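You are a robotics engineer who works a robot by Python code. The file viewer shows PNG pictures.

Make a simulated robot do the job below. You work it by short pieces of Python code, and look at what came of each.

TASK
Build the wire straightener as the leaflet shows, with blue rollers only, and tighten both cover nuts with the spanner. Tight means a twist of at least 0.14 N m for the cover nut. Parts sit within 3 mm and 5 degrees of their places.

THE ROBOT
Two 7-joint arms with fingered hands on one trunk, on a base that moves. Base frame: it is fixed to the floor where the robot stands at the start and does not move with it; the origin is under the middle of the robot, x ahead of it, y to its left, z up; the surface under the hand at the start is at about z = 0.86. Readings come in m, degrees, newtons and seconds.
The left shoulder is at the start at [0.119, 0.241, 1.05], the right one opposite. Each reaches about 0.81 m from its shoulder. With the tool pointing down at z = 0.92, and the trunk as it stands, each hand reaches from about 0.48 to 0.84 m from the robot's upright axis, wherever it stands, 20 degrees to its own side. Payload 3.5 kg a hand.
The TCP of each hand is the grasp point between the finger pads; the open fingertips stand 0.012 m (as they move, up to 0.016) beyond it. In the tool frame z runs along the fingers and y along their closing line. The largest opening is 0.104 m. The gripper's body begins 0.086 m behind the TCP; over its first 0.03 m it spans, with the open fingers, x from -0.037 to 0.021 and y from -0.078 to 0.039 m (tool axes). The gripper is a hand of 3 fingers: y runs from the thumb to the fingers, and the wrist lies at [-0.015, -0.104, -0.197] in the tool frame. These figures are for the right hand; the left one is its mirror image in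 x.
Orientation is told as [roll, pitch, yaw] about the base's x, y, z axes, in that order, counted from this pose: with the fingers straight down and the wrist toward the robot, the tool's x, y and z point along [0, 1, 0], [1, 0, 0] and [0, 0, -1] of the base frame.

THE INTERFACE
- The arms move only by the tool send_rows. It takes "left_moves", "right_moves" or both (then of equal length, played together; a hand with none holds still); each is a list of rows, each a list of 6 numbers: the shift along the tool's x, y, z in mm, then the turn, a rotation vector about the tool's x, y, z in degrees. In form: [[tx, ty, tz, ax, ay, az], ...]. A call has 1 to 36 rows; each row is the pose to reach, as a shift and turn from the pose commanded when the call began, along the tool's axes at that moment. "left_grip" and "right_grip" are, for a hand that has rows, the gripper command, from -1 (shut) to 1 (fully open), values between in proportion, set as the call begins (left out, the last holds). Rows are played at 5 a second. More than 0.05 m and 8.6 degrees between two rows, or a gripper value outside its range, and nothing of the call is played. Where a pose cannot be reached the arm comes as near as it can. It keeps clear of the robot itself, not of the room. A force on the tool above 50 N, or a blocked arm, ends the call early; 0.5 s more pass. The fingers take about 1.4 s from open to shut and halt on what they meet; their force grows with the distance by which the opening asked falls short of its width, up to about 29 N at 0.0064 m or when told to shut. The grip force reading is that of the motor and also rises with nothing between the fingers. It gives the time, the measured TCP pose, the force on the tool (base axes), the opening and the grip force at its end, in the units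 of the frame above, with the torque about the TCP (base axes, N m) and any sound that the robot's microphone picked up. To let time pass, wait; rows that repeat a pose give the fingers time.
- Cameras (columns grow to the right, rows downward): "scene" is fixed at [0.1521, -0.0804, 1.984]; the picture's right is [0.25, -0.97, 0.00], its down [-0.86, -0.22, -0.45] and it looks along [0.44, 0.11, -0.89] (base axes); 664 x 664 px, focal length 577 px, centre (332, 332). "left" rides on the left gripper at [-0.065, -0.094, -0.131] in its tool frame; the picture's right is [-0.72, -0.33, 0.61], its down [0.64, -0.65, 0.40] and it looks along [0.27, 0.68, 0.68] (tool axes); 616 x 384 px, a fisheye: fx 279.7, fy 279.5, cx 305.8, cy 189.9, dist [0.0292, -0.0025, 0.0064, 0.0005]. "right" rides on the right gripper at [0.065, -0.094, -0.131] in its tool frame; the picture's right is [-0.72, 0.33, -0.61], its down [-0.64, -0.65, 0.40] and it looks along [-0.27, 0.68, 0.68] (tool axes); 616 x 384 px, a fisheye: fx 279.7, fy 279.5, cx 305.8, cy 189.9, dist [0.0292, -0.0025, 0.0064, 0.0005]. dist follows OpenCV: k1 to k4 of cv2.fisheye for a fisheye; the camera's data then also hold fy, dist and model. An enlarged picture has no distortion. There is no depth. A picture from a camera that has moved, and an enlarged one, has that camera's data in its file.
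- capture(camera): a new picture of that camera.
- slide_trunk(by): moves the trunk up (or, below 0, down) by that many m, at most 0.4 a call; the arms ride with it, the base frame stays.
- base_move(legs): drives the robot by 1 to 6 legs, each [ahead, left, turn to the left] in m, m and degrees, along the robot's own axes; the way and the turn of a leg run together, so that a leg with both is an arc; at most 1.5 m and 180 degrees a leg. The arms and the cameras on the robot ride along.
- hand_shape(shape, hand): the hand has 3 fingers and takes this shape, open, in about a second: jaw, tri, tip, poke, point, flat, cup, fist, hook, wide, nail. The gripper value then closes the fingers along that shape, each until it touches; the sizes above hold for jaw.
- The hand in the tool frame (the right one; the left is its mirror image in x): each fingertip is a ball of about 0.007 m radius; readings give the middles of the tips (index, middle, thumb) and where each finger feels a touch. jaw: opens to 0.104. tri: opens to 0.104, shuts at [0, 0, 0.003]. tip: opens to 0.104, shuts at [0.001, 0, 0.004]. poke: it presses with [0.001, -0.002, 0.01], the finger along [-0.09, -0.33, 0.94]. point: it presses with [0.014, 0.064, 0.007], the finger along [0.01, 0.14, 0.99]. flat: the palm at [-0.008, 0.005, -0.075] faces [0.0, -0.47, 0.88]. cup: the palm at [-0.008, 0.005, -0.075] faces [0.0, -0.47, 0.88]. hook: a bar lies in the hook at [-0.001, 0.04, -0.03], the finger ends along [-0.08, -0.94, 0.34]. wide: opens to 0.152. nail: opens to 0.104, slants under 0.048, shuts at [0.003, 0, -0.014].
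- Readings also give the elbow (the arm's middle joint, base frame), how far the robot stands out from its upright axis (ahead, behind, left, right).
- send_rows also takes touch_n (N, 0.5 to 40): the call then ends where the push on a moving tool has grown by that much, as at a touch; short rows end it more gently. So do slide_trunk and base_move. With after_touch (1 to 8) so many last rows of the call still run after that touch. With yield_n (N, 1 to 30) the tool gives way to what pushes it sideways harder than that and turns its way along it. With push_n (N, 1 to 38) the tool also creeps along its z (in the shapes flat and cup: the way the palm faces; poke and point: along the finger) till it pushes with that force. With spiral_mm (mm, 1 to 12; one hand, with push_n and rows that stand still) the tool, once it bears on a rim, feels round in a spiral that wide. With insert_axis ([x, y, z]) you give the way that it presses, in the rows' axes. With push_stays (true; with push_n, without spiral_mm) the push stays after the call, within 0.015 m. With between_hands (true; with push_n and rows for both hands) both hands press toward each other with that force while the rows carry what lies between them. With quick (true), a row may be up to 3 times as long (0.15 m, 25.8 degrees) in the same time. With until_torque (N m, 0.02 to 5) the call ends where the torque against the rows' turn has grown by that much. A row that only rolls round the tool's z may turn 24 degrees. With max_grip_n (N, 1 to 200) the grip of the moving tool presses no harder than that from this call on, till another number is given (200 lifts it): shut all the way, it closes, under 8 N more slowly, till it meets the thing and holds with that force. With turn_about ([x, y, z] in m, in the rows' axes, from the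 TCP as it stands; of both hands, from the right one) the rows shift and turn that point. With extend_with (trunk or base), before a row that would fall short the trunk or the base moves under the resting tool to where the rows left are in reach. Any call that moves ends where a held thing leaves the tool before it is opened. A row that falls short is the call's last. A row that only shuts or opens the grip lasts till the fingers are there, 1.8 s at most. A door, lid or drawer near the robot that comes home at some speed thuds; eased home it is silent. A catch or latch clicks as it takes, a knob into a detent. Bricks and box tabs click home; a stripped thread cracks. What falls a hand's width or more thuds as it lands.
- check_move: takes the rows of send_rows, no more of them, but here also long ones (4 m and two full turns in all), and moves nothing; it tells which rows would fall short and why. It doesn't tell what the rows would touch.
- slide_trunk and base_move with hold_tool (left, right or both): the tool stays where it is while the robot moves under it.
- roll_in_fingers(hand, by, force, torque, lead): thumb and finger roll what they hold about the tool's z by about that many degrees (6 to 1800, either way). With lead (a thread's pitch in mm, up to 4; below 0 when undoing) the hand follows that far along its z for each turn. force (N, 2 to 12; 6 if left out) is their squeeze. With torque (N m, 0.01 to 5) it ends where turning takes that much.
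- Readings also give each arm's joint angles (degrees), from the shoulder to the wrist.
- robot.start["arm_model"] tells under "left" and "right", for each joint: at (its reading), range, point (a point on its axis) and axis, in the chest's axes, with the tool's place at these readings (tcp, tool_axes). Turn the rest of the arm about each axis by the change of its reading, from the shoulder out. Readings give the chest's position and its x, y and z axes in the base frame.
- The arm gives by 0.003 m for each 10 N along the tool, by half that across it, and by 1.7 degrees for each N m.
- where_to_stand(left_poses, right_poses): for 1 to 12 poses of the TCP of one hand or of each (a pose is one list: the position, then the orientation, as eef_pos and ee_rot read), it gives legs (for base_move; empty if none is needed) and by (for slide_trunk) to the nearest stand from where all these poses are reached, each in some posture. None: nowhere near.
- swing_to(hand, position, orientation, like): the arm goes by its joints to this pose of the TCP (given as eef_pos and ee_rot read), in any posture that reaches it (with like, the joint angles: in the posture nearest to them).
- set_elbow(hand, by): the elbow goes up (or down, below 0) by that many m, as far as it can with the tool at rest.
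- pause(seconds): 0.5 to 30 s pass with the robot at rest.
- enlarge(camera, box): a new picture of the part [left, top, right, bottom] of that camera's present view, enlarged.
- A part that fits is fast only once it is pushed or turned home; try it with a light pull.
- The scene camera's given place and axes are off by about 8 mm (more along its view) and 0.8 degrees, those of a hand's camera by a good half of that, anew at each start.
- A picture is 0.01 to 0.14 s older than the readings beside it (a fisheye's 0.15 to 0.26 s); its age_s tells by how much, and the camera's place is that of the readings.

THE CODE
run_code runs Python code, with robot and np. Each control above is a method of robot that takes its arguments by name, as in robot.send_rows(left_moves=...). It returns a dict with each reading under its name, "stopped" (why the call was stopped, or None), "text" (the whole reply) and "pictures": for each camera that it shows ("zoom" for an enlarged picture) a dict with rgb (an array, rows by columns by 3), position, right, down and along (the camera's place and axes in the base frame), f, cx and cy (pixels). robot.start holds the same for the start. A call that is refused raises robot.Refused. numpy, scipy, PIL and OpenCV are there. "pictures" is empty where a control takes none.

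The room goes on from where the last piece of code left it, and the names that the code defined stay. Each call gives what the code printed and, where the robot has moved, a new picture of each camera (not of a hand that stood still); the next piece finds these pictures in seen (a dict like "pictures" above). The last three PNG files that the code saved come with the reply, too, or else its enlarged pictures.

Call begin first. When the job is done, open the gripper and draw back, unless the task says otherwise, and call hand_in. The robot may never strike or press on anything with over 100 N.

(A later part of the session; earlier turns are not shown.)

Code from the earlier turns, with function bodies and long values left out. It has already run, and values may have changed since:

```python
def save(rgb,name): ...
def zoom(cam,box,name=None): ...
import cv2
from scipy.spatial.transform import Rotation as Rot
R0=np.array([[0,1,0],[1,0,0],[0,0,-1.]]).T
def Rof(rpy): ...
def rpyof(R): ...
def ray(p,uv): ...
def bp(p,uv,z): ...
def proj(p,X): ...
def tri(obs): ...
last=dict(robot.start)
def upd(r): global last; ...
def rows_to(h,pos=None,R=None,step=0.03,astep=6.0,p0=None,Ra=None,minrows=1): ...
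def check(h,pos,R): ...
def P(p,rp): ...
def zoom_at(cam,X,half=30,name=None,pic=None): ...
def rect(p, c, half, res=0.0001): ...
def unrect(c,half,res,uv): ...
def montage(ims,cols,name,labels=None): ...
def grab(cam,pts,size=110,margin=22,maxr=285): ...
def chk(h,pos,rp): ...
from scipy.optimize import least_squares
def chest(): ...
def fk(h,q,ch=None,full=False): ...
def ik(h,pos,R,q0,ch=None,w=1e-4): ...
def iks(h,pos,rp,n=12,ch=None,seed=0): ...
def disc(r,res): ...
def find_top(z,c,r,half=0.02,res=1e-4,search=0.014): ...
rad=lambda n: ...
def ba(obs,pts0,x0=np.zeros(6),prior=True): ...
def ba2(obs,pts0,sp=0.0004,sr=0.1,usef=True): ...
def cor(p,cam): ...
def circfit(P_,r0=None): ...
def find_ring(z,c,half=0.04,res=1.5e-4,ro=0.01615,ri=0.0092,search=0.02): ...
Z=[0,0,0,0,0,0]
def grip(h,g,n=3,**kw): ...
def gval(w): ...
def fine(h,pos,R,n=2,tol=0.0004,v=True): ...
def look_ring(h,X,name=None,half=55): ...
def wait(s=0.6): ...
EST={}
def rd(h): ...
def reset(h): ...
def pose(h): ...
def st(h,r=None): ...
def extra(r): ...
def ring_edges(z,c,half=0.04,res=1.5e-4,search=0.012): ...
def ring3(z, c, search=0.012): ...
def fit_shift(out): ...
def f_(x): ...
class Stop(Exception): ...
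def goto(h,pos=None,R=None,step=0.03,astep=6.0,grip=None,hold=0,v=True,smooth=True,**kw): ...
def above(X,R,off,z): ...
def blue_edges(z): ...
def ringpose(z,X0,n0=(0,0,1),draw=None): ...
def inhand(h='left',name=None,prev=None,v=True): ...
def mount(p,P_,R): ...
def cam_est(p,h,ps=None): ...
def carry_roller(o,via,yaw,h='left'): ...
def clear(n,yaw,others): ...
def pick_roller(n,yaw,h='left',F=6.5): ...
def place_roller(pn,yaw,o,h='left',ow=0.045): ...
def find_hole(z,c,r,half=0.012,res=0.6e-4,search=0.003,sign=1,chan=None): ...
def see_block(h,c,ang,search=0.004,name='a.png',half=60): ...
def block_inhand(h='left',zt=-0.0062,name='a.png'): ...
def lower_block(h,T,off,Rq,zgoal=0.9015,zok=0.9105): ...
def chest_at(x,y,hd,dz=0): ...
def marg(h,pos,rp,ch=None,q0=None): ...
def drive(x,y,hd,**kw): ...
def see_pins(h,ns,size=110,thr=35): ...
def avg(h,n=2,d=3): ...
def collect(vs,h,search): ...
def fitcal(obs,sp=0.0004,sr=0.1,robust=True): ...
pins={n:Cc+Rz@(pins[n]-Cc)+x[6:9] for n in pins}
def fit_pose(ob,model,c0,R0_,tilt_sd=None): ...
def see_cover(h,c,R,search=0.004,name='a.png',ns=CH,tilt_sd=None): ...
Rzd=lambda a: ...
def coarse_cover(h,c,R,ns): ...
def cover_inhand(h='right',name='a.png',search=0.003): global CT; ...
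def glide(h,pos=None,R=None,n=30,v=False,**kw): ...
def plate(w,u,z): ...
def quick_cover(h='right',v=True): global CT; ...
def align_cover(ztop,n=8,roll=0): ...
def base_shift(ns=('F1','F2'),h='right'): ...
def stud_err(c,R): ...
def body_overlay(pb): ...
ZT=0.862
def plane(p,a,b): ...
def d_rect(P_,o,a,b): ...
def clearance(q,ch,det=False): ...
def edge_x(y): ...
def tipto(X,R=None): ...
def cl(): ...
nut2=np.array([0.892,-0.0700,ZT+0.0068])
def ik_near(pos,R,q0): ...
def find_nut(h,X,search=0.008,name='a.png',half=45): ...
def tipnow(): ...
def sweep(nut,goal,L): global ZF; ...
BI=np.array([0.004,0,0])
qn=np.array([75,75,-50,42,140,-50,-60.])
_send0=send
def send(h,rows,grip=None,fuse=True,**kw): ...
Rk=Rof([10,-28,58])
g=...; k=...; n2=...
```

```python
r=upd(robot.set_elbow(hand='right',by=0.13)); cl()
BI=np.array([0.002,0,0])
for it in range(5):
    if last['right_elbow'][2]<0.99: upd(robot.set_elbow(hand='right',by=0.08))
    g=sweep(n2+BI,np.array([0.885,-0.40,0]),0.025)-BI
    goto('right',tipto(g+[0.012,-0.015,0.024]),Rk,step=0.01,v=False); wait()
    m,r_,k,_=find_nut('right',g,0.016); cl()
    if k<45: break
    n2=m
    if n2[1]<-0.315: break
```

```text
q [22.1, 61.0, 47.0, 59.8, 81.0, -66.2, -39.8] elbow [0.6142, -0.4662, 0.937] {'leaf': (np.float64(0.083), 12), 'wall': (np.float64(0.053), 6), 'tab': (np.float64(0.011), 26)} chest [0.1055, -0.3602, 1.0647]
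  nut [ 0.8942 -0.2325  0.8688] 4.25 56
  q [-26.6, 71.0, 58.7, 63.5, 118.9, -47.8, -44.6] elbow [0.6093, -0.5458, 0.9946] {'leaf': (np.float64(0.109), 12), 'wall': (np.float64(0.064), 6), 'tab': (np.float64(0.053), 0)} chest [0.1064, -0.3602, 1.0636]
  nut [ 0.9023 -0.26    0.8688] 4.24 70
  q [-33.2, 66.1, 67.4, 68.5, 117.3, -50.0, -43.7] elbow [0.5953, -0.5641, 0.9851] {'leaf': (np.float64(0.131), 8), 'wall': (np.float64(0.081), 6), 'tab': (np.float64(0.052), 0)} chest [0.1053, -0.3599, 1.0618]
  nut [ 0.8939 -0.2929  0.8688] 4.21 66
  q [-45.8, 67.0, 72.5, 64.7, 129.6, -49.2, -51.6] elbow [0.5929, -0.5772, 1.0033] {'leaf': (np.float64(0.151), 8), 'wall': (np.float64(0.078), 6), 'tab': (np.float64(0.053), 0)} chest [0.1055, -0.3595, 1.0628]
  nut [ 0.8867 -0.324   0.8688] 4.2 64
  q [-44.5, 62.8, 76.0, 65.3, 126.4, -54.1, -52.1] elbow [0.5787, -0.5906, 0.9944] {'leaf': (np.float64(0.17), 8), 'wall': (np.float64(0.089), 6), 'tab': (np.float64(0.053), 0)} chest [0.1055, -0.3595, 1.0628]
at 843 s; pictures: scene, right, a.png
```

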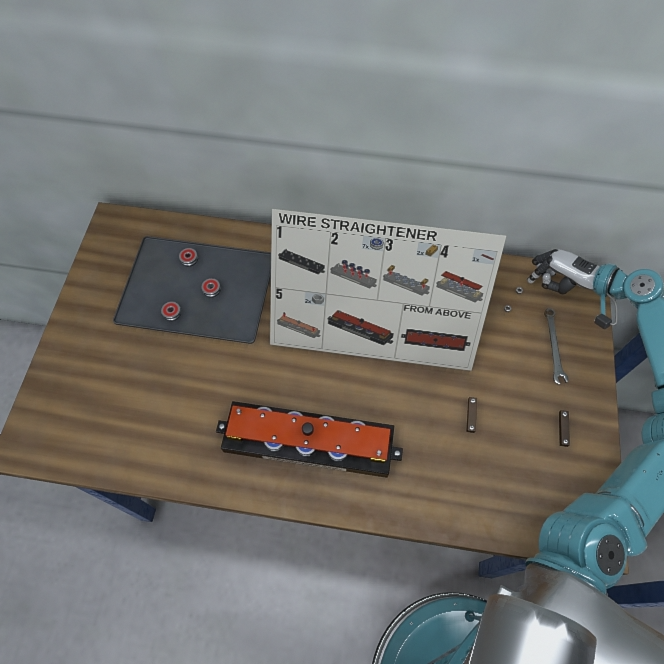

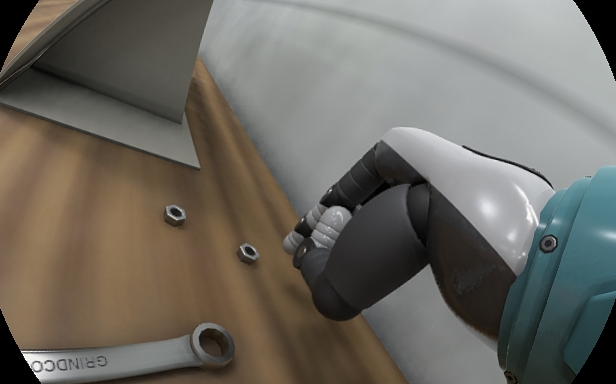

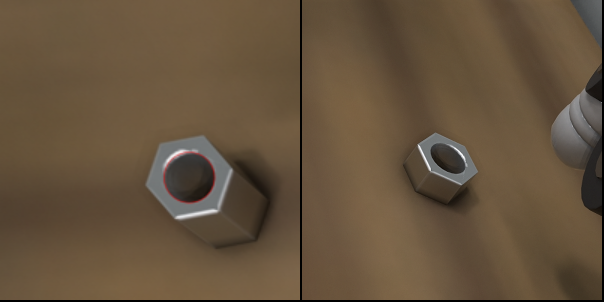

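```python
goto('right',[0.84,-0.37,0.97],Rof([0,0,58]),v=False); cl()
nut1=np.array([0.8348,-0.3043,ZT+0.0068])
qs=[110,80,-70,70,110,-80,-30.]
for stand in [tuple(last['robot x, y, heading']),(0.06,-0.36,60),(0.06,-0.30,55),(0.06,-0.40,55)]:
    ch=chest_at(*stand); print(stand)
    for X,yw in [(n2-[0,0,.015],69),(n2-[0,0,.015],55),(nut1-[0,0,.015],50),(pins['studR']-[0,0,.01],65),(pins['studL']-[0,0,.01],65)]:
        m,q=marg('right',X,[0,0,yw],ch,qs if X[0]>0.7 else [120,30,-90,110,80,-80,60]); print('    ',X,yw,m,q,fk('right',q,ch,True)[2][3].round(2))
```

```text
q [-49.6, 66.9, 102.6, 83.4, 86.9, -88.0, -18.3] elbow [0.591, -0.5839, 1.0211] {'leaf': (np.float64(0.113), 8), 'wall': (np.float64(0.145), 8), 'tab': (np.float64(0.097), 26)} chest [0.1069, -0.358, 1.0587]
(0.0752, -0.4504, 71.8)
     [ 0.8867 -0.324   0.8538] 69 43 [103. 104. -89.  64. 116. -60. -44.] [ 0.61 -0.55  1.06]
     [ 0.8867 -0.324   0.8538] 55 39 [ 97. 108. -86.  74. 107. -52. -22.] [ 0.6  -0.57  1.07]
     [ 0.8348 -0.3043  0.8538] 50 32 [ 89. 115. -82.  94.  95. -45.   2.] [ 0.58 -0.59  1.09]
     [ 0.4427 -0.0976  0.9181] 65 0 [118.  67. -87. 144.  68. -91.  83.] [ 0.64 -0.36  1.08]
     [0.4549 0.1748 0.9181] 65 38 [109.  27. -84.  74.  61. -77.  55.] [ 0.53 -0.18  1.07]
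(0.06, -0.36, 60)
     [ 0.8867 -0.324   0.8538] 69 43 [ 81.  93. -68.  57. 121. -63. -52.] [ 0.6  -0.52  1.06]
     [ 0.8867 -0.324   0.8538] 55 49 [ 86.  98. -75.  68. 112. -54. -30.] [ 0.59 -0.54  1.07]
     [ 0.8348 -0.3043  0.8538] 50 41 [ 84. 106. -75.  90. 100. -47.  -7.] [ 0.56 -0.57  1.08]
     [ 0.4427 -0.0976  0.9181] 65 -1 [111.  61. -76. 144.  74. -91.  76.] [ 0.63 -0.36  1.08]
     [0.4549 0.1748 0.9181] 65 38 [111.  23. -86.  85.  63. -77.  60.] [ 0.55 -0.17  1.08]
(0.06, -0.3, 55)
     [ 0.8867 -0.324   0.8538] 69 45 [ 26.  87.  -5.  53. 114. -70. -55.] [ 0.59 -0.49  1.04]
     [ 0.8867 -0.324   0.8538] 55 50 [ 83.  95. -71.  65. 114. -56. -36.] [ 0.58 -0.51  1.06]
     [ 0.8348 -0.3043  0.8538] 50 43 [ 86. 104. -76.  88. 104. -48. -14.] [ 0.55 -0.55  1.08]
     [ 0.4427 -0.0976  0.9181] 65 -1 [112.  62. -73. 144.  82. -91.  71.] [ 0.63 -0.35  1.08]
     [0.4549 0.1748 0.9181] 65 38 [113.  24. -88.  96.  64. -77.  64.] [ 0.57 -0.16  1.09]
(0.06, -0.4, 55)
     [ 0.8867 -0.324   0.8538] 69 46 [ 69.  77. -40.  57. 100. -69. -42.] [ 0.61 -0.54  1.02]
     [ 0.8867 -0.324   0.8538] 55 55 [ 63.  83. -40.  68.  94. -60. -20.] [ 0.6  -0.57  1.03]
     [ 0.8348 -0.3043  0.8538] 50 55 [ 57.  92. -43.  88.  90. -51.   3.] [ 0.59 -0.6   1.06]
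     [ 0.4427 -0.0976  0.9181] 65 7 [119.  49. -89. 137.  67. -84.  80.] [ 0.62 -0.39  1.1 ]
     [0.4549 0.1748 0.9181] 65 28 [109.   5. -83.  61.  62. -73.  48.] [ 0.5  -0.19  1.07]
at 845 s; pictures: scene, right
```

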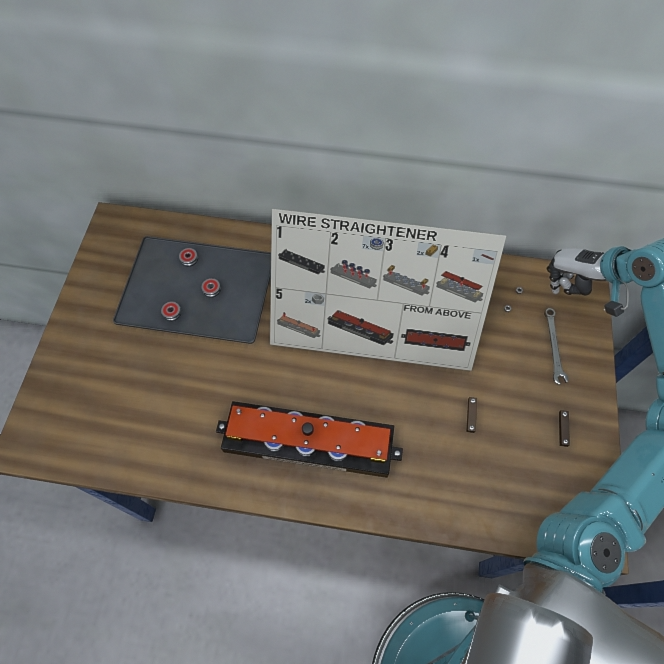

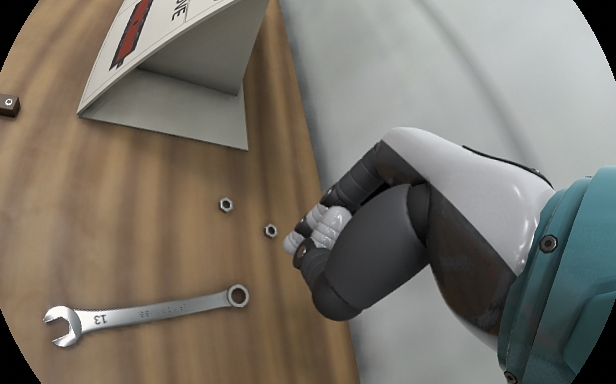

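```python
goto('right',[0.70,-0.40,1.04],Rof([0,0,58]),v=False); cl()
drive(0.04,-0.44,55); cl()
goto('right',[0.55,-0.30,1.06],Rof([0,0,50]),v=False); cl()
tp=[0.47,0.0,1.06]; trp=[0,0,60]
q,e,m=ik('right',np.array(tp),Rof(trp),np.array([120,30,-85,110,80,-85,60.])); print(q,e,m)
try:
    r=upd(robot.swing_to(hand='right',position=tp,orientation=trp,like=[float(x) for x in q])); reset('right'); st('right'); cl()
except robot.Refused as e: print(e)
```

```text
q [-46.0, 59.1, 120.6, 111.4, 94.3, -109.1, 2.0] elbow [0.5604, -0.6178, 1.0032] {'leaf': (np.float64(0.15), 6), 'wall': (np.float64(0.286), 8), 'tab': (np.float64(0.079), 26)} chest [0.1068, -0.3583, 1.0588]
base [0.0415, -0.444, 54.8] None [-0.0639, 0.1752, 1.0786] [0.6528, -0.5748, 1.0378]
  q [-46.0, 59.0, 120.6, 111.5, 94.4, -109.1, 2.1] elbow [0.4553, -0.7425, 1.0027] {'leaf': (np.float64(0.334), 6), 'wall': (np.float64(0.352), 6), 'tab': (np.float64(0.08), 26)} chest [0.0971, -0.361, 1.0592]
  q [-46.6, 99.5, 112.1, 130.6, 95.3, -103.2, 53.8] elbow [0.5799, -0.6015, 1.1011] {'leaf': (np.float64(0.199), 6), 'wall': (np.float64(0.408), 26), 'tab': (np.float64(0.13), 22)} chest [0.0972, -0.3612, 1.0592]
[130.5152  27.1607 -85.5957  89.054   80.577  -85.8514  57.4331] 2.0999689681997735e-06 29.148551986712192
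right t 858.5 est [0.4691 0.     1.06  ] read [0.4691, 0.0, 1.06] [0.1, 0.1, 60.1] F [-0.8, 1.1, 0.4] T [0.0, 0.0, -0.02] w 0.0001 gf 0.0 stop None
  q [129.9, 26.9, -83.2, 88.7, 80.0, -87.6, 56.9] elbow [0.5461, -0.3373, 1.1638] {'leaf': (np.float64(0.226), 26), 'wall': (np.float64(0.414), 26), 'tab': (np.float64(0.126), 22)} chest [0.0995, -0.3606, 1.0553]
at 858 s; pictures: scene, right, left
```

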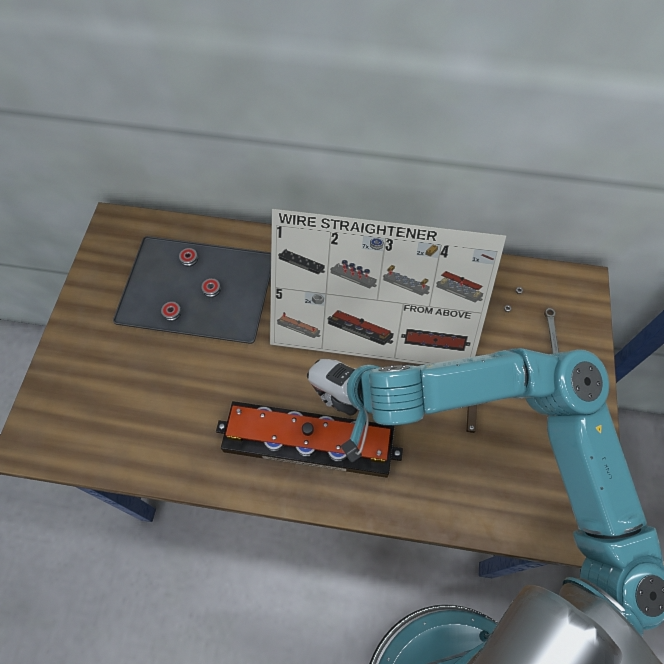

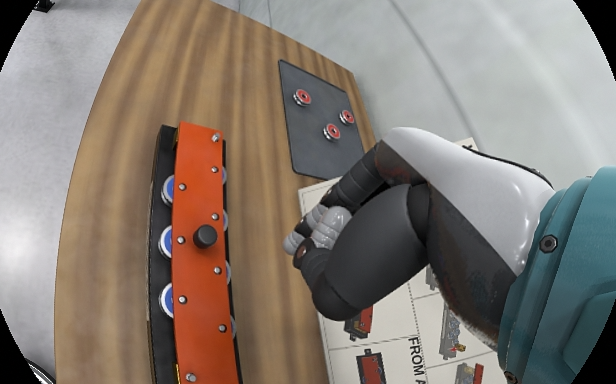

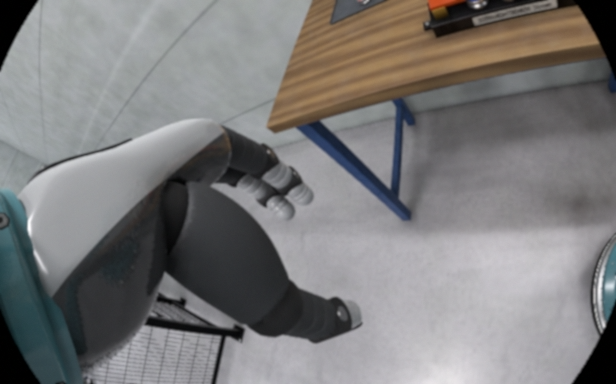

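```python
upd(robot.hand_shape(shape='nail',hand='right')); grip('right',gval(0.023),8)
goto('right',[0.60,-0.33,1.0],Rof([0,0,55]),v=False); cl()
NM=np.array([0.0025,0.0003,-0.015])
Rp=Rof([0,0,65]); goto('right',above(n2,Rp,NM,0.92),Rp,v=False); cl(); goto('right',above(n2,Rp,NM,0.875),Rp,step=0.012,v=False); cl(); avg('right',1)
def hex_angle(z,c):
    res=5e-5; half=0.011; im=rect(z,c,half,res); f=cv2.GaussianBlur(im.astype(np.float32),(0,0),1.5); n=f.shape[0]
    gx=cv2.Sobel(f,cv2.CV_32F,1,0); gy=cv2.Sobel(f,cv2.CV_32F,0,1); best=[]
    t=np.linspace(-0.003,0.003,25)
    for af in np.arange(0.0124,0.0137,0.0001):
        for a in np.arange(0,60,1.0):
            s=0
            for k in range(6):
                th=np.radians(a+60*k); u=np.array([np.cos(th),np.sin(th)]); w=np.array([-u[1],u[0]]); P_=u*af/2+t[:,None]*w
                ii=np.round((n-1)/2-P_[:,0]/res).astype(int); jj=np.round((n-1)/2-P_[:,1]/res).astype(int)
                s+=np.sqrt(np.linalg.norm((gy[ii,jj]*u[0]+gx[ii,jj]*u[1]).mean(0)))
            best.append((s,af,a))
    s,af,a=max(best)
    V=np.array([[(n-1)/2-af/np.sqrt(3)*np.sin(np.radians(a+30+60*k))/res,(n-1)/2-af/np.sqrt(3)*np.cos(np.radians(a+30+60*k))/res] for k in range(6)])
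    cv2.polylines(im,[(V*16).astype(np.int32)],True,(255,0,0),1,cv2.LINE_AA,4); return a,af,im
m,r_,k,z=find_nut('right',n2,0.006); a,af,im=hex_angle(z,m); print(a,af); save(im,'b.png')
```

```text
grip -0.558 w 0.0221 gf 0.0 [[0.0033, 0.019, -0.0142], [-0.0089, -0.0038, -0.0468], [0.0016, -0.0197, -0.0147]] {} None
  q [126.6, 96.8, -73.2, 131.0, 91.7, -88.8, 34.2] elbow [0.5472, -0.6657, 1.0527] {'leaf': (np.float64(0.138), 6), 'wall': (np.float64(0.377), 8), 'tab': (np.float64(0.124), 22)} chest [0.1001, -0.3597, 1.0532]
  q [115.4, 70.3, -87.8, 45.4, 106.2, -69.7, -37.4] elbow [0.6051, -0.5346, 1.0743] {'leaf': (np.float64(0.109), 8), 'wall': (np.float64(0.093), 8), 'tab': (np.float64(0.074), 0)} chest [0.0983, -0.3597, 1.0566]
  q [107.8, 71.8, -87.0, 47.4, 109.5, -63.5, -39.0] elbow [0.604, -0.5432, 1.0559] {'leaf': (np.float64(0.128), 8), 'wall': (np.float64(0.092), 8), 'tab': (np.float64(0.029), 0)} chest [0.098, -0.3598, 1.0566]
  nut [ 0.8868 -0.3218  0.8688] 4.25 69
10.0 0.012799999999999997
at 873 s; pictures: scene, right, a.png, b.png
```

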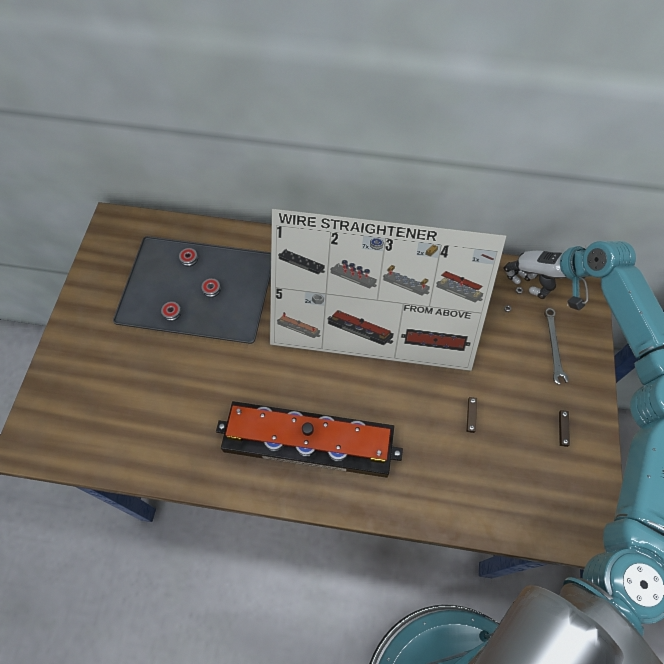

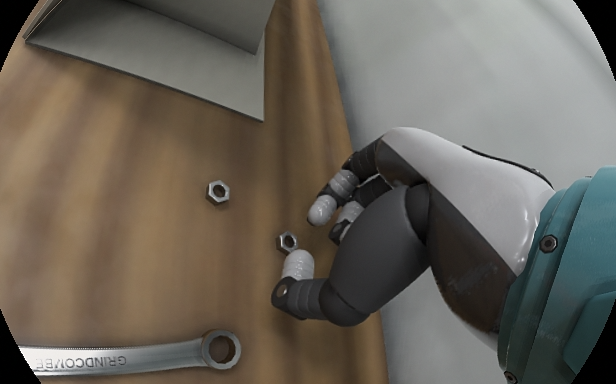

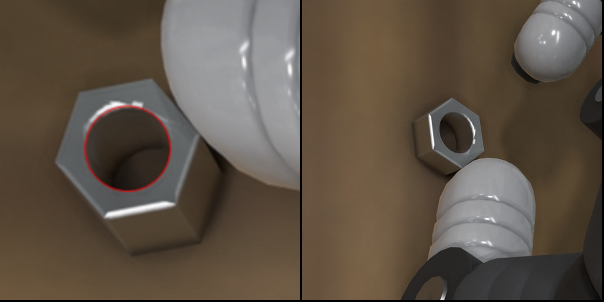

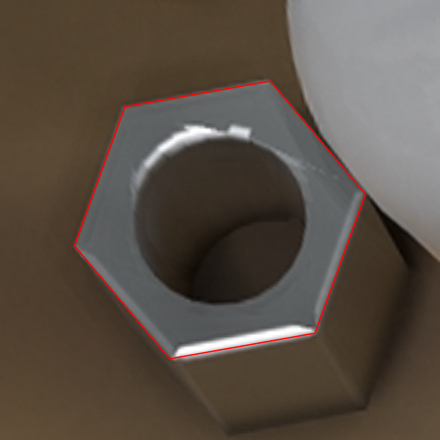

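```python
n2=m; Rp=Rof([0,0,70])
goto('right',above(n2,Rp,NM,0.862),Rp,step=0.005,hold=1,v=False)
r=goto('right',above(n2,Rp,NM,0.848),Rp,step=0.001,touch_n=2.5); extra(r); wait()
z=cam_est(zoom('right',[265,185,355,275],'a.png'),'right')
p,R=pose('right'); m,r_,k,im=find_hole(z,n2,0.0043,half=0.013,res=0.8e-4,search=0.004); print(m,r_,k,R.T@(m-p)); save(im,'b.png'); print(last['right_fingertips'])
```

```text
right t 877.5 est [ 0.8891 -0.323   0.854 ] read [0.8895, -0.3225, 0.854] [-0.1, -0.1, 70.0] F [0.2, 0.1, 0.5] T [0.03, 0.0, -0.02] w 0.0231 gf 0.0 stop stopped in row 13 (right hand): the force on the tool changed by as much as was asked; the commanded pose now lies on the row's line, as far along as the tool got
   > stops so far: 1
   > stopped in row 13 (right hand): the force on the tool changed by as much as was asked; the commanded pose now lies on the row's line, as far along as the tool got
[ 0.8873 -0.3223  0.8688] 0.004250959349215683 66 [ 0.002   0.     -0.0148]
[[0.0025, 0.0192, -0.0138], [-0.0089, -0.0038, -0.0468], [0.0016, -0.0197, -0.0147]]
at 878 s; pictures: scene, right, a.png, b.png
```

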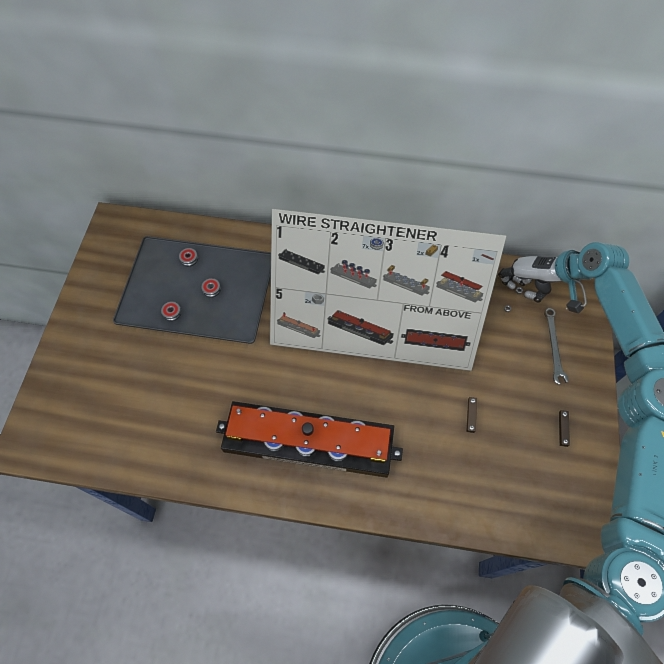

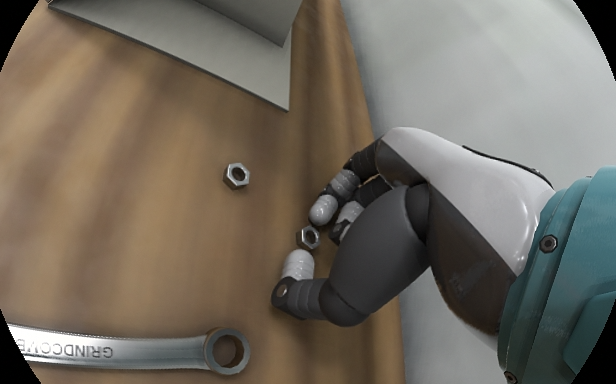

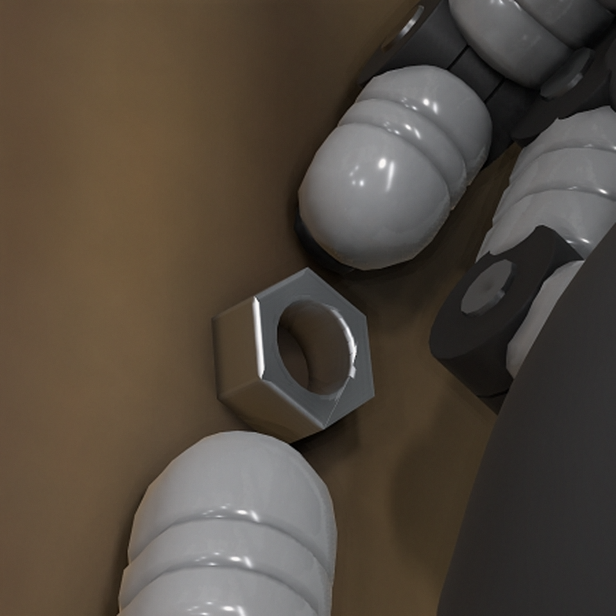

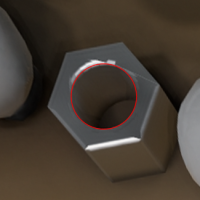

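```python
keep=pose('right')
r=send('right',[Z]*2,push_n=3); extra(r)
r=send('right',[Z]*6,-1,max_grip_n=5,push_n=3); extra(r); st('right'); print(r['right_fingertips'])
pz=rd('right')[0][2]; EST['right']=[np.r_[keep[0][:2],pz],keep[1],3]
zoom('right',[265,185,355,275],'b.png')
r=send('right',[[0,0,-4,0,0,0],[0,0,-10,0,0,0],[0,0,-16,0,0,0]]); r=wait(); extra(r); st('right'); print(r['right_fingertips'])
zoom('right',[265,185,355,275],'a.png')
```

```text
> left_mean force: [0.03, -0.2, -0.1]
   > right_mean force: [0.04, -0.39, 2.57]
   > right_touch: [[0.0057, 0.0154, -0.0068], -, [0.0016, -0.0188, -0.0065]]
   > stops so far: 1
   > left_mean force: [-0.02, 0.02, 0.18]
   > right_mean force: [0.55, 0.3, 2.98]
   > right_touch: [[0.0028, 0.0081, -0.0103], -, [0.0019, -0.0081, -0.012]]
   > stops so far: 1
right t 880.6 est [ 0.8896 -0.3221  0.8536] read [0.8896, -0.3221, 0.8536] [-0.1, -0.2, 69.9] F [0.0, -0.2, 3.0] T [0.02, -0.01, -0.01] w 0.0095 gf 4.6 stop None
[[0.004, 0.0108, -0.0138], [-0.0099, -0.0028, -0.054], [0.0028, -0.0133, -0.0148]]
   > left_mean force: [0.36, -0.34, -0.25]
   > right_mean force: [0.16, -0.29, -0.36]
   > right_touch: [[0.0015, 0.0053, -0.0104], -, [0.0017, -0.008, -0.0129]]
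   > stops so far: 1
right t 882.2 est [ 0.8892 -0.3231  0.8692] read [0.8894, -0.3231, 0.8683] [-0.1, -0.1, 70.0] F [0.2, 0.0, -1.0] T [0.01, 0.03, 0.02] w 0.0091 gf 4.8 stop None
[[0.004, 0.0108, -0.0138], [-0.0095, -0.003, -0.0562], [0.0028, -0.0133, -0.0148]]
at 882 s; pictures: scene, right, b.png, a.png
```

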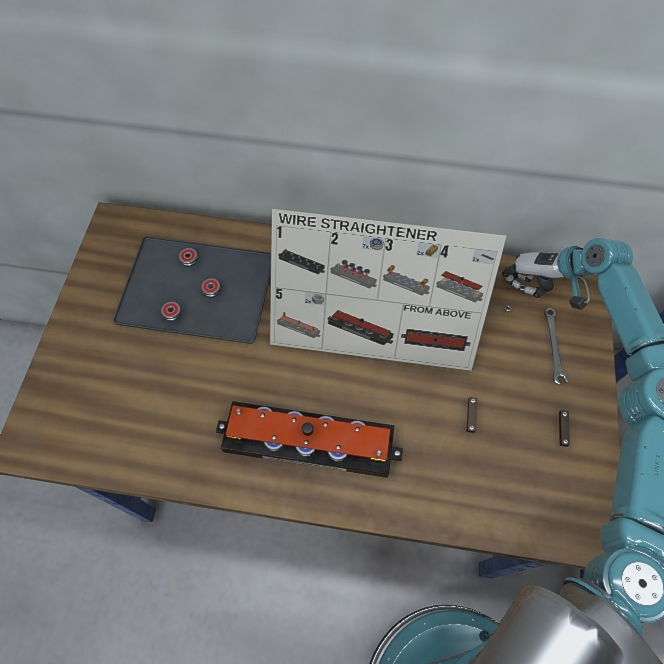

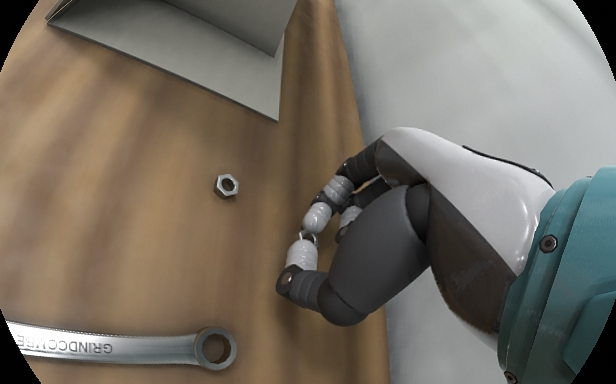

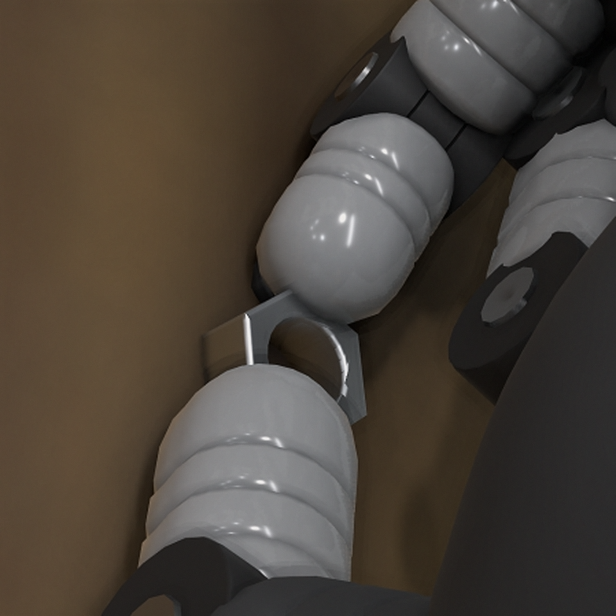

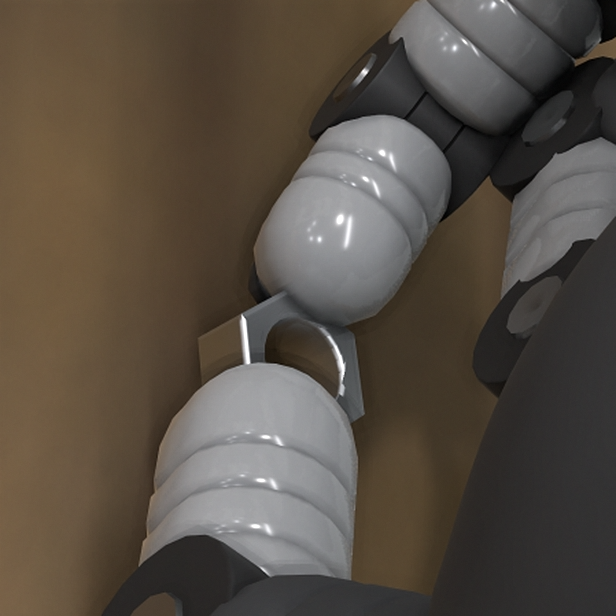

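```python
def nut_inhand(h='right',zt=-0.0140,name='a.png',c0=(0.002,-0.001)):
    I=(np.zeros(3),R0.copy()); z=cam_est(zoom(h,[265,185,355,275]),h,I)
    c=R0@np.array([c0[0],c0[1],zt]); X,r,k,im=find_hole(z,c,0.00425,half=0.011,res=0.5e-4,search=0.003)
    o=R0.T@X; montage([cv2.resize(im,(400,400)),cv2.resize(z['rgb'],(400,400))],2,name); print('  nut in tool',(o*1000).round(2),round(r*1000,2),k,'w',last[h+'_width'],'gf',last[h+'_gripper_force']); return o
o=nut_inhand()
glide('right',[0.76,-0.34,0.872],Rof([0,0,62]),n=14); glide('right',[0.56,-0.24,0.885],Rof([0,0,55]),n=20); wait(); o=nut_inhand(); cl()
glide('right',[0.54,-0.2,0.945],n=10)
Rq=Rof([0,0,55]); glide('right',above(pins['studR'],Rq,o,0.945),Rq,n=16); cl(); avg('right',1); o=nut_inhand()
```

```text
nut in tool [  1.97  -1.71 -14.  ] 4.23 33 w 0.0091 gf 4.8
  nut in tool [  1.74  -3.08 -14.  ] 4.34 40 w 0.0085 gf 4.7
  q [101.7, 83.7, -77.6, 139.3, 64.7, -74.9, 58.2] elbow [0.5854, -0.603, 1.0514] {'leaf': (np.float64(0.089), 6), 'wall': (np.float64(0.405), 26), 'tab': (np.float64(0.038), 0)} chest [0.0982, -0.3599, 1.0568]
  q [115.8, 41.2, -81.1, 124.9, 67.8, -93.7, 81.0] elbow [0.5905, -0.3879, 1.097] {'leaf': (np.float64(0.184), 26), 'wall': (np.float64(0.375), 26), 'tab': (np.float64(0.097), 0)} chest [0.0986, -0.3606, 1.0546]
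  nut in tool [  1.94  -3.57 -14.  ] 4.39 38 w 0.0084 gf 4.8
at 897 s; pictures: scene, right, a.png
```

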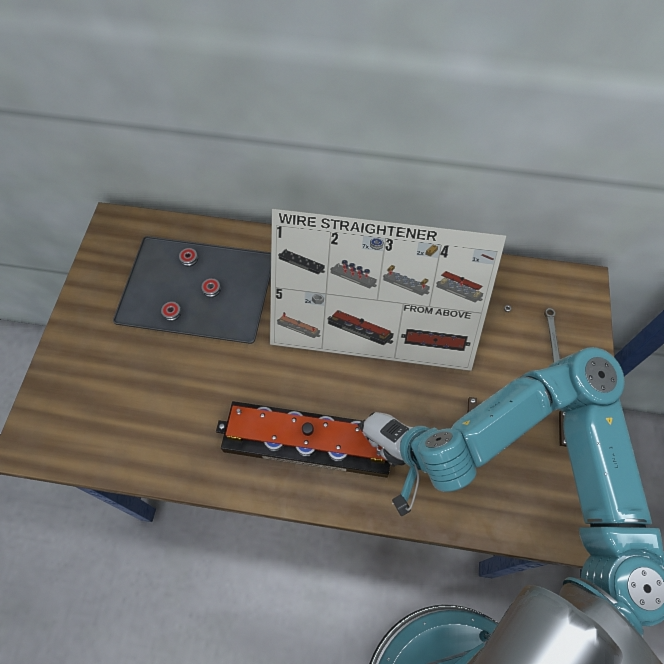

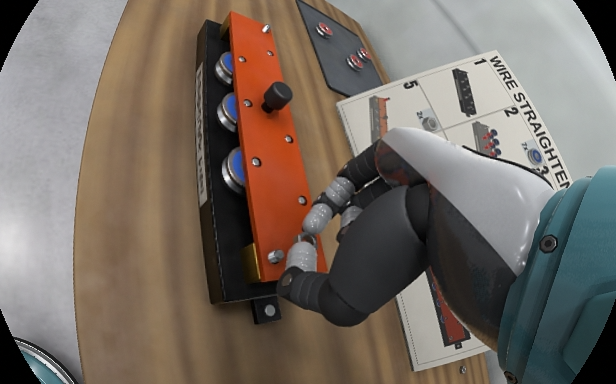

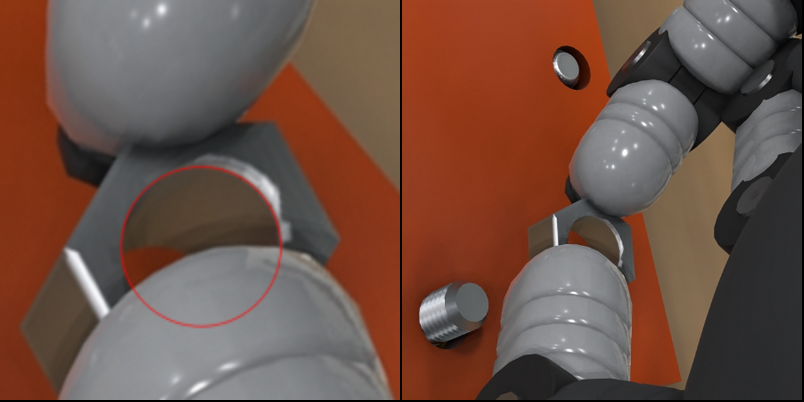

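```python
I=(np.zeros(3),np.eye(3))
zi=cam_est(zoom('right',[280,210,335,265]),'right',I); save(cv2.resize(zi['rgb'],None,fx=1.5,fy=1.5,interpolation=cv2.INTER_CUBIC),'a.png'); print(last['right_touch'],last['right_fingertips'])
```

```text
[[-0.0006, 0.0033, -0.0093], None, [0.002, -0.0096, -0.012]] [[0.0032, 0.0101, -0.0139], [-0.0087, -0.0031, -0.0571], [0.0024, -0.0136, -0.0141]]
at 897 s; pictures: a.png
```

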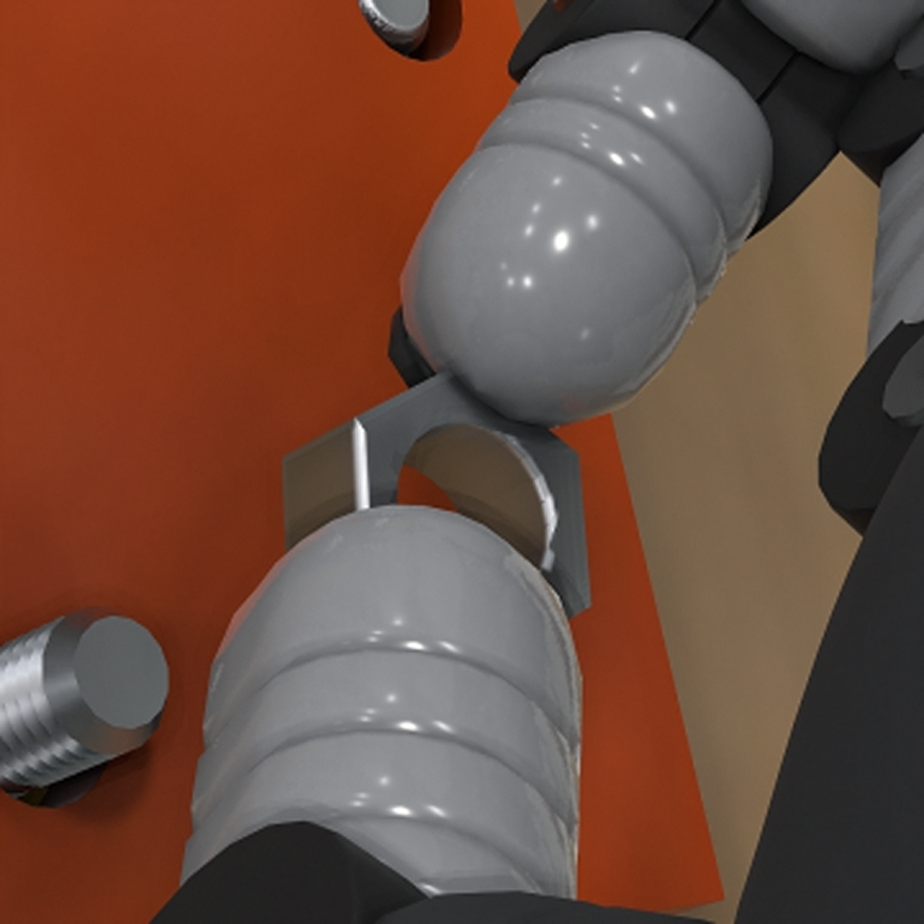

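```python
def hexv(k,zz): a=np.radians(60*k); return np.array([0.00745*np.cos(a),0.00745*np.sin(a),zz])
def fit_nut(z,pts,lines,x0,H=0.0065,sc=1.5,draw='a.png'):
    def P_(x,v): return x[:3]+Rot.from_rotvec(x[3:6]).as_matrix()@v
    def res(x):
        out=[proj(z,P_(x,hexv(k,H*b)))-np.array(uv)/sc for (k,b),uv in pts]
        for (k1,k2,b),uv in lines:
            A_,B_=proj(z,P_(x,hexv(k1,H*b))),proj(z,P_(x,hexv(k2,H*b))); u=(B_-A_)/np.linalg.norm(B_-A_); d=np.array(uv)/sc-A_; out.append([u[0]*d[1]-u[1]*d[0]])
        out.append([(x[2]+0.0135)/0.001])
        return np.concatenate(out)
    s=least_squares(res,x0,x_scale=[.001]*3+[.05]*3); x=s.x; im=cv2.resize(z['rgb'],None,fx=sc,fy=sc)
    for b in(0,1): cv2.polylines(im,[np.array([proj(z,P_(x,hexv(k,H*b)))*sc for k in range(6)]).astype(np.int32)],True,(0,255,0),1,cv2.LINE_AA)
    for b in(0,1): cv2.polylines(im,[np.array([proj(z,P_(x,np.array([0.0042*np.cos(a),0.0042*np.sin(a),H*b])))*sc for a in np.linspace(0,6.283,40)]).astype(np.int32)],True,(255,255,0),1,cv2.LINE_AA)
    save(im,draw); print('top centre',(x[:3]*1000).round(2),'rotvec',np.degrees(x[3:]).round(1),'res',s.fun.round(1)); return x
# tool frame: vertex 0 is at +x (camera side), 1 at +60 deg (toward the index)
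x=fit_nut(zi,[((0,0),(357,417)),((2,0),(580,452)),((3,0),(591,607)),((0,1),(282,461))],[((0,1,0),(445,372)),((0,5,0),(361,508)),((1,2,0),(553,429)),((3,4,0),(571,616)),((0,5,1),(286,552))],np.array([0.002,-0.003,-0.014,0,0,0]))
```

```text
top centre [  1.45  -2.79 -13.26] rotvec [-2.3 -3.1  0.3] res [-0.5  0.6 -0.2  0.7  1.  -1.6 -0.  -1.5  0.3  0.  -1.4  1.1  0.   0.2]
at 897 s; pictures: a.png
```

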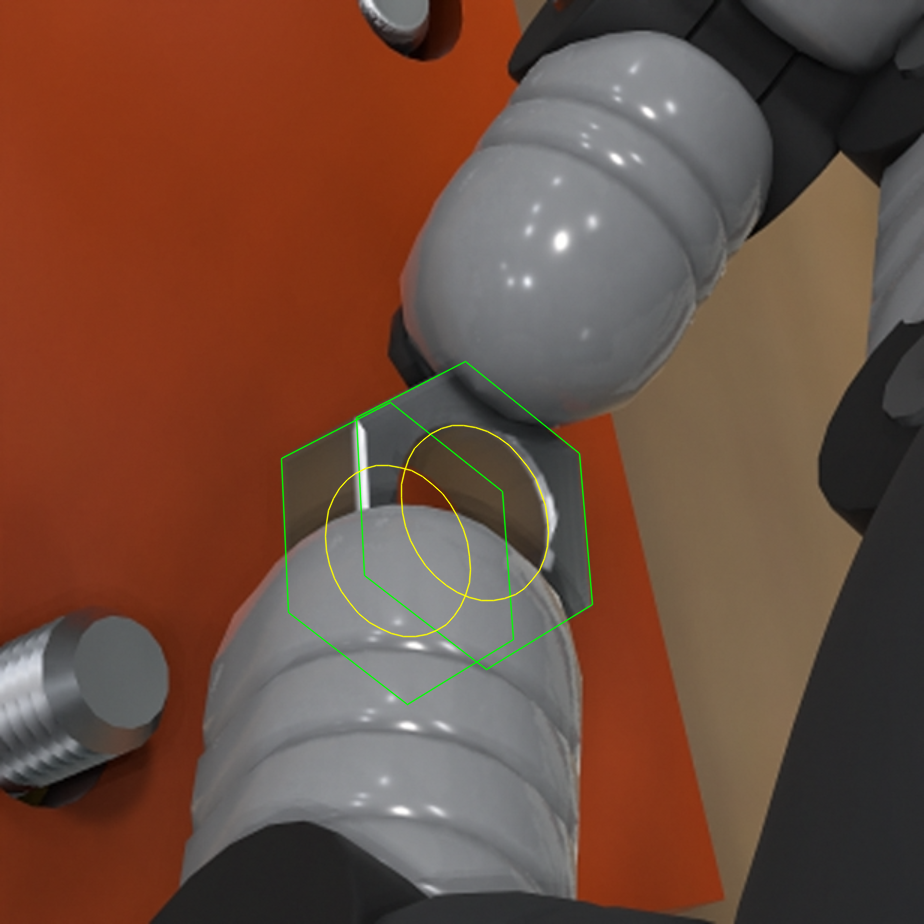

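```python
pins['studR'][2]=0.9274; pins['studL'][2]=0.9274; pins['studL'][:2]+=[0.0002,0.0004]
ob=x[:3]+Rot.from_rotvec(x[3:6]).as_matrix()@[0,0,0.0065]; print(ob*1000)
out,ims,lab=see_pins('right',['studR','F3','B4','B3','F2','B2','F1'],thr=15); montage(ims,7,'b.png',lab); sh,e=fit_shift(out); print(sh,e)
X,o_=out['studR']; T=o_+(X-o_)*(pins['studR'][2]+sh[2]-o_[2])/(X[2]-o_[2]); print(T,pins['studR']+sh)
```

```text
[ 1.0927 -2.5288 -6.7753]
[ 0.0003 -0.      0.0009] {'studR': 0.3, 'B4': 0.15, 'F3': 0.22, 'B3': 0.06, 'F2': 0.09, 'F1': 0.2}
[ 0.4428 -0.0975  0.9283] [ 0.4431 -0.0976  0.9283]
at 897 s; pictures: b.png
```

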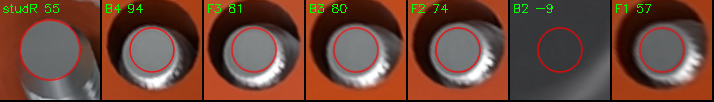

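```python
Rq=pose('right')[1]; Rq=Rof([0,0,55])
goto('right',above(T,Rq,ob,0.926),Rq,step=0.004,hold=1,v=False); wait(); nut_inhand(name='b.png')
r=goto('right',above(T,Rq,ob,0.914),Rq,step=0.0007,touch_n=2.0); extra(r); r=wait(); extra(r)
zoom('right',[270,195,345,270],'a.png')
```

```text
nut in tool [  1.93  -3.67 -14.  ] 4.43 41 w 0.0084 gf 5.7
right t 902.7 est [ 0.4451 -0.096   0.9191] read [0.445, -0.098, 0.9191] [-0.1, 0.0, 55.2] F [-0.3, 0.3, 0.9] T [0.0, 0.02, -0.05] w 0.0082 gf 5.2 stop stopped in row 12 (right hand): the force on the tool changed by as much as was asked; the commanded pose now lies on the row's line, as far along as the tool got
   > right_touch: [[0.0013, 0.004, -0.0088], -, [0.001, -0.009, -0.0109]]
   > stops so far: 1
   > stopped in row 12 (right hand): the force on the tool changed by as much as was asked; the commanded pose now lies on the row's line, as far along as the tool got
   > left_mean force: [0.01, -0.3, 0.03]
   > right_mean force: [0.66, -0.07, 0.56]
   > right_touch: [[0.0006, 0.0044, -0.0086], -, [0.0007, -0.0088, -0.0106]]
   > stops so far: 1
at 903 s; pictures: scene, right, b.png, a.png
```

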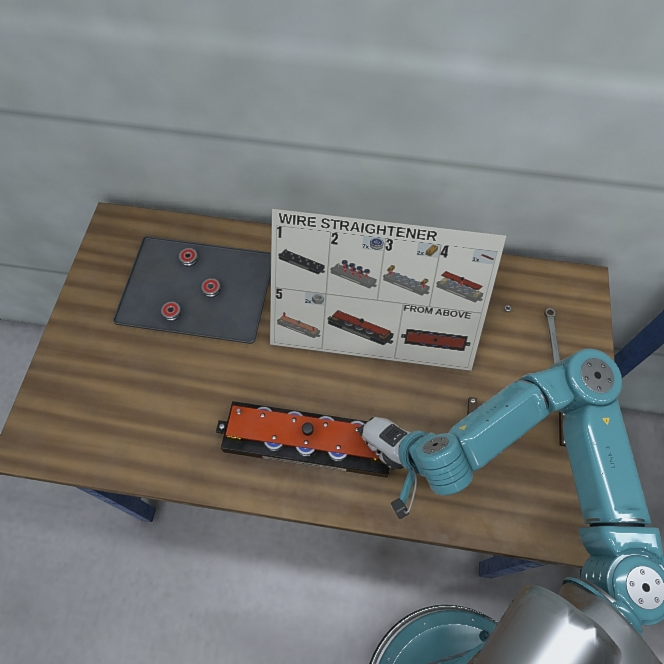

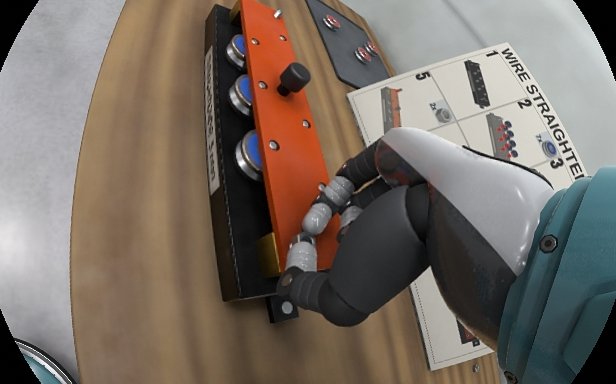

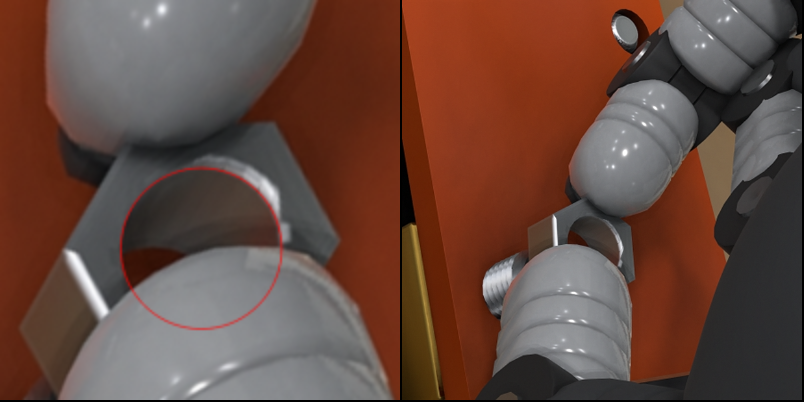

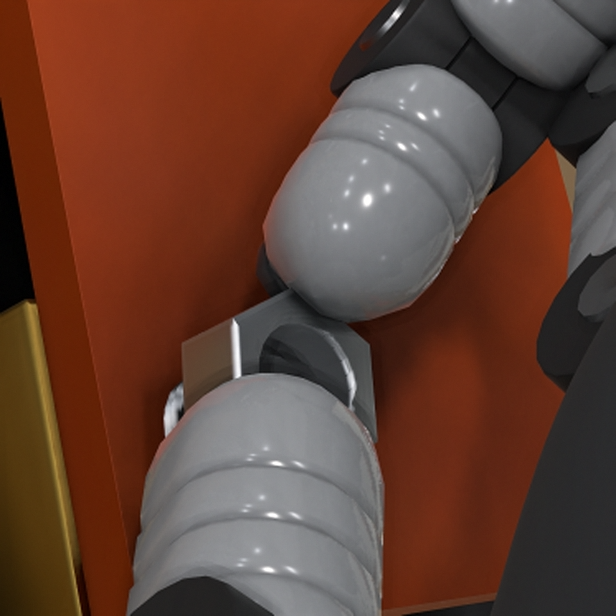

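```python
def plate_shift(h,ns,name='b.png'):
    out,ims,lab=see_pins(h,ns,thr=30); montage(ims,7,name,lab); sh,e=fit_shift(out)
    while len(out)>3 and max(e.values())>0.4: out.pop(max(e,key=e.get)); sh,e=fit_shift(out)
    print('  shift',(sh*1000).round(2),e); return sh
def nut_on_axis(h,stud,sh,zg,name='a.png',search=0.003):
    c=np.r_[(pins[stud]+sh)[:2],zg+sh[2]]; p=cam_est(robot.capture(camera=h)['pictures'][h],h); z=cam_est(zoom_at(h,c,35,pic=p),h)
    X,r,k,im=find_hole(z,c,0.00425,half=0.011,res=0.5e-4,search=search); montage([cv2.resize(im,(400,400)),cv2.resize(z['rgb'],(400,400))],2,name)
    o=z['position']; d=X-o; t=((c-o)[:2]@d[:2])/(d[:2]@d[:2]); Y=o+d*t; miss=np.cross(np.r_[d[:2]/np.linalg.norm(d[:2]),0],Y-c)[2]
    print('  nut top z',round(Y[2]-sh[2],4),'side miss mm',round(miss*1000,2),'r',round(r*1000,2),k); return Y[2]-sh[2]
sh=plate_shift('right',['F3','B3','F2','F1','B2']); nut_on_axis('right','studR',sh,0.932)
```

```text
shift [0.11 0.08 0.27] {'F3': 0.14, 'B3': 0.22, 'F2': 0.05, 'F1': 0.2}
  nut top z 0.9303 side miss mm 0.5 r 4.13 37
at 903 s; pictures: b.png, a.png
```

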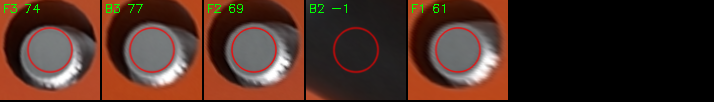

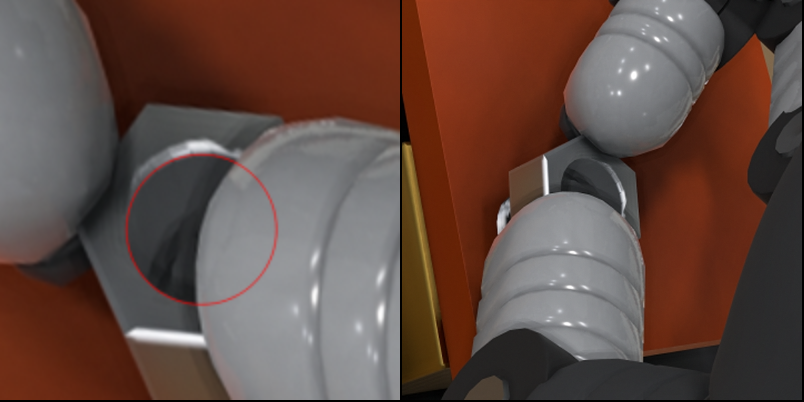

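```python
def roll(h,by,**kw):
    p,R=pose(h); z0=rd(h)[0][2]
    r=upd(robot.roll_in_fingers(hand=h,by=by,**kw)); extra(r); pm,Rm=rd(h); EST[h]=[np.r_[p[:2],pm[2]],R,2]
    if np.linalg.norm(pm[:2]-p[:2])>0.003 or np.degrees(Rot.from_matrix(R.T@Rm).magnitude())>1: reset(h)
    st(h); print(r[h+'_fingertips']); return r
r=roll('right',360,force=5,lead=1.25,torque=0.06); wait()
sh=plate_shift('right',['F3','B3','F2','F1','B4']); nut_on_axis('right','studR',sh,0.930)
```

```text
> stops so far: 1
   > fingers rolled: 362.0
   > strokes: 11
right t 925.8 est [ 0.4451 -0.096   0.9194] read [0.4456, -0.0962, 0.9194] [0.0, 0.0, 54.9] F [1.1, -0.4, 1.2] T [-0.01, -0.04, 0.02] w 0.0156 gf 0.1 stop None
[[0.0063, 0.0148, -0.0141], [-0.009, -0.0029, -0.0504], [0.0001, -0.0158, -0.0148]]
  shift [-0.26  0.04  1.73] {'F3': 0.29, 'B3': 0.18, 'F2': 0.03, 'F1': 0.12}
  nut top z 0.9291 side miss mm 0.29 r 4.21 44
at 926 s; pictures: scene, right, b.png, a.png
```

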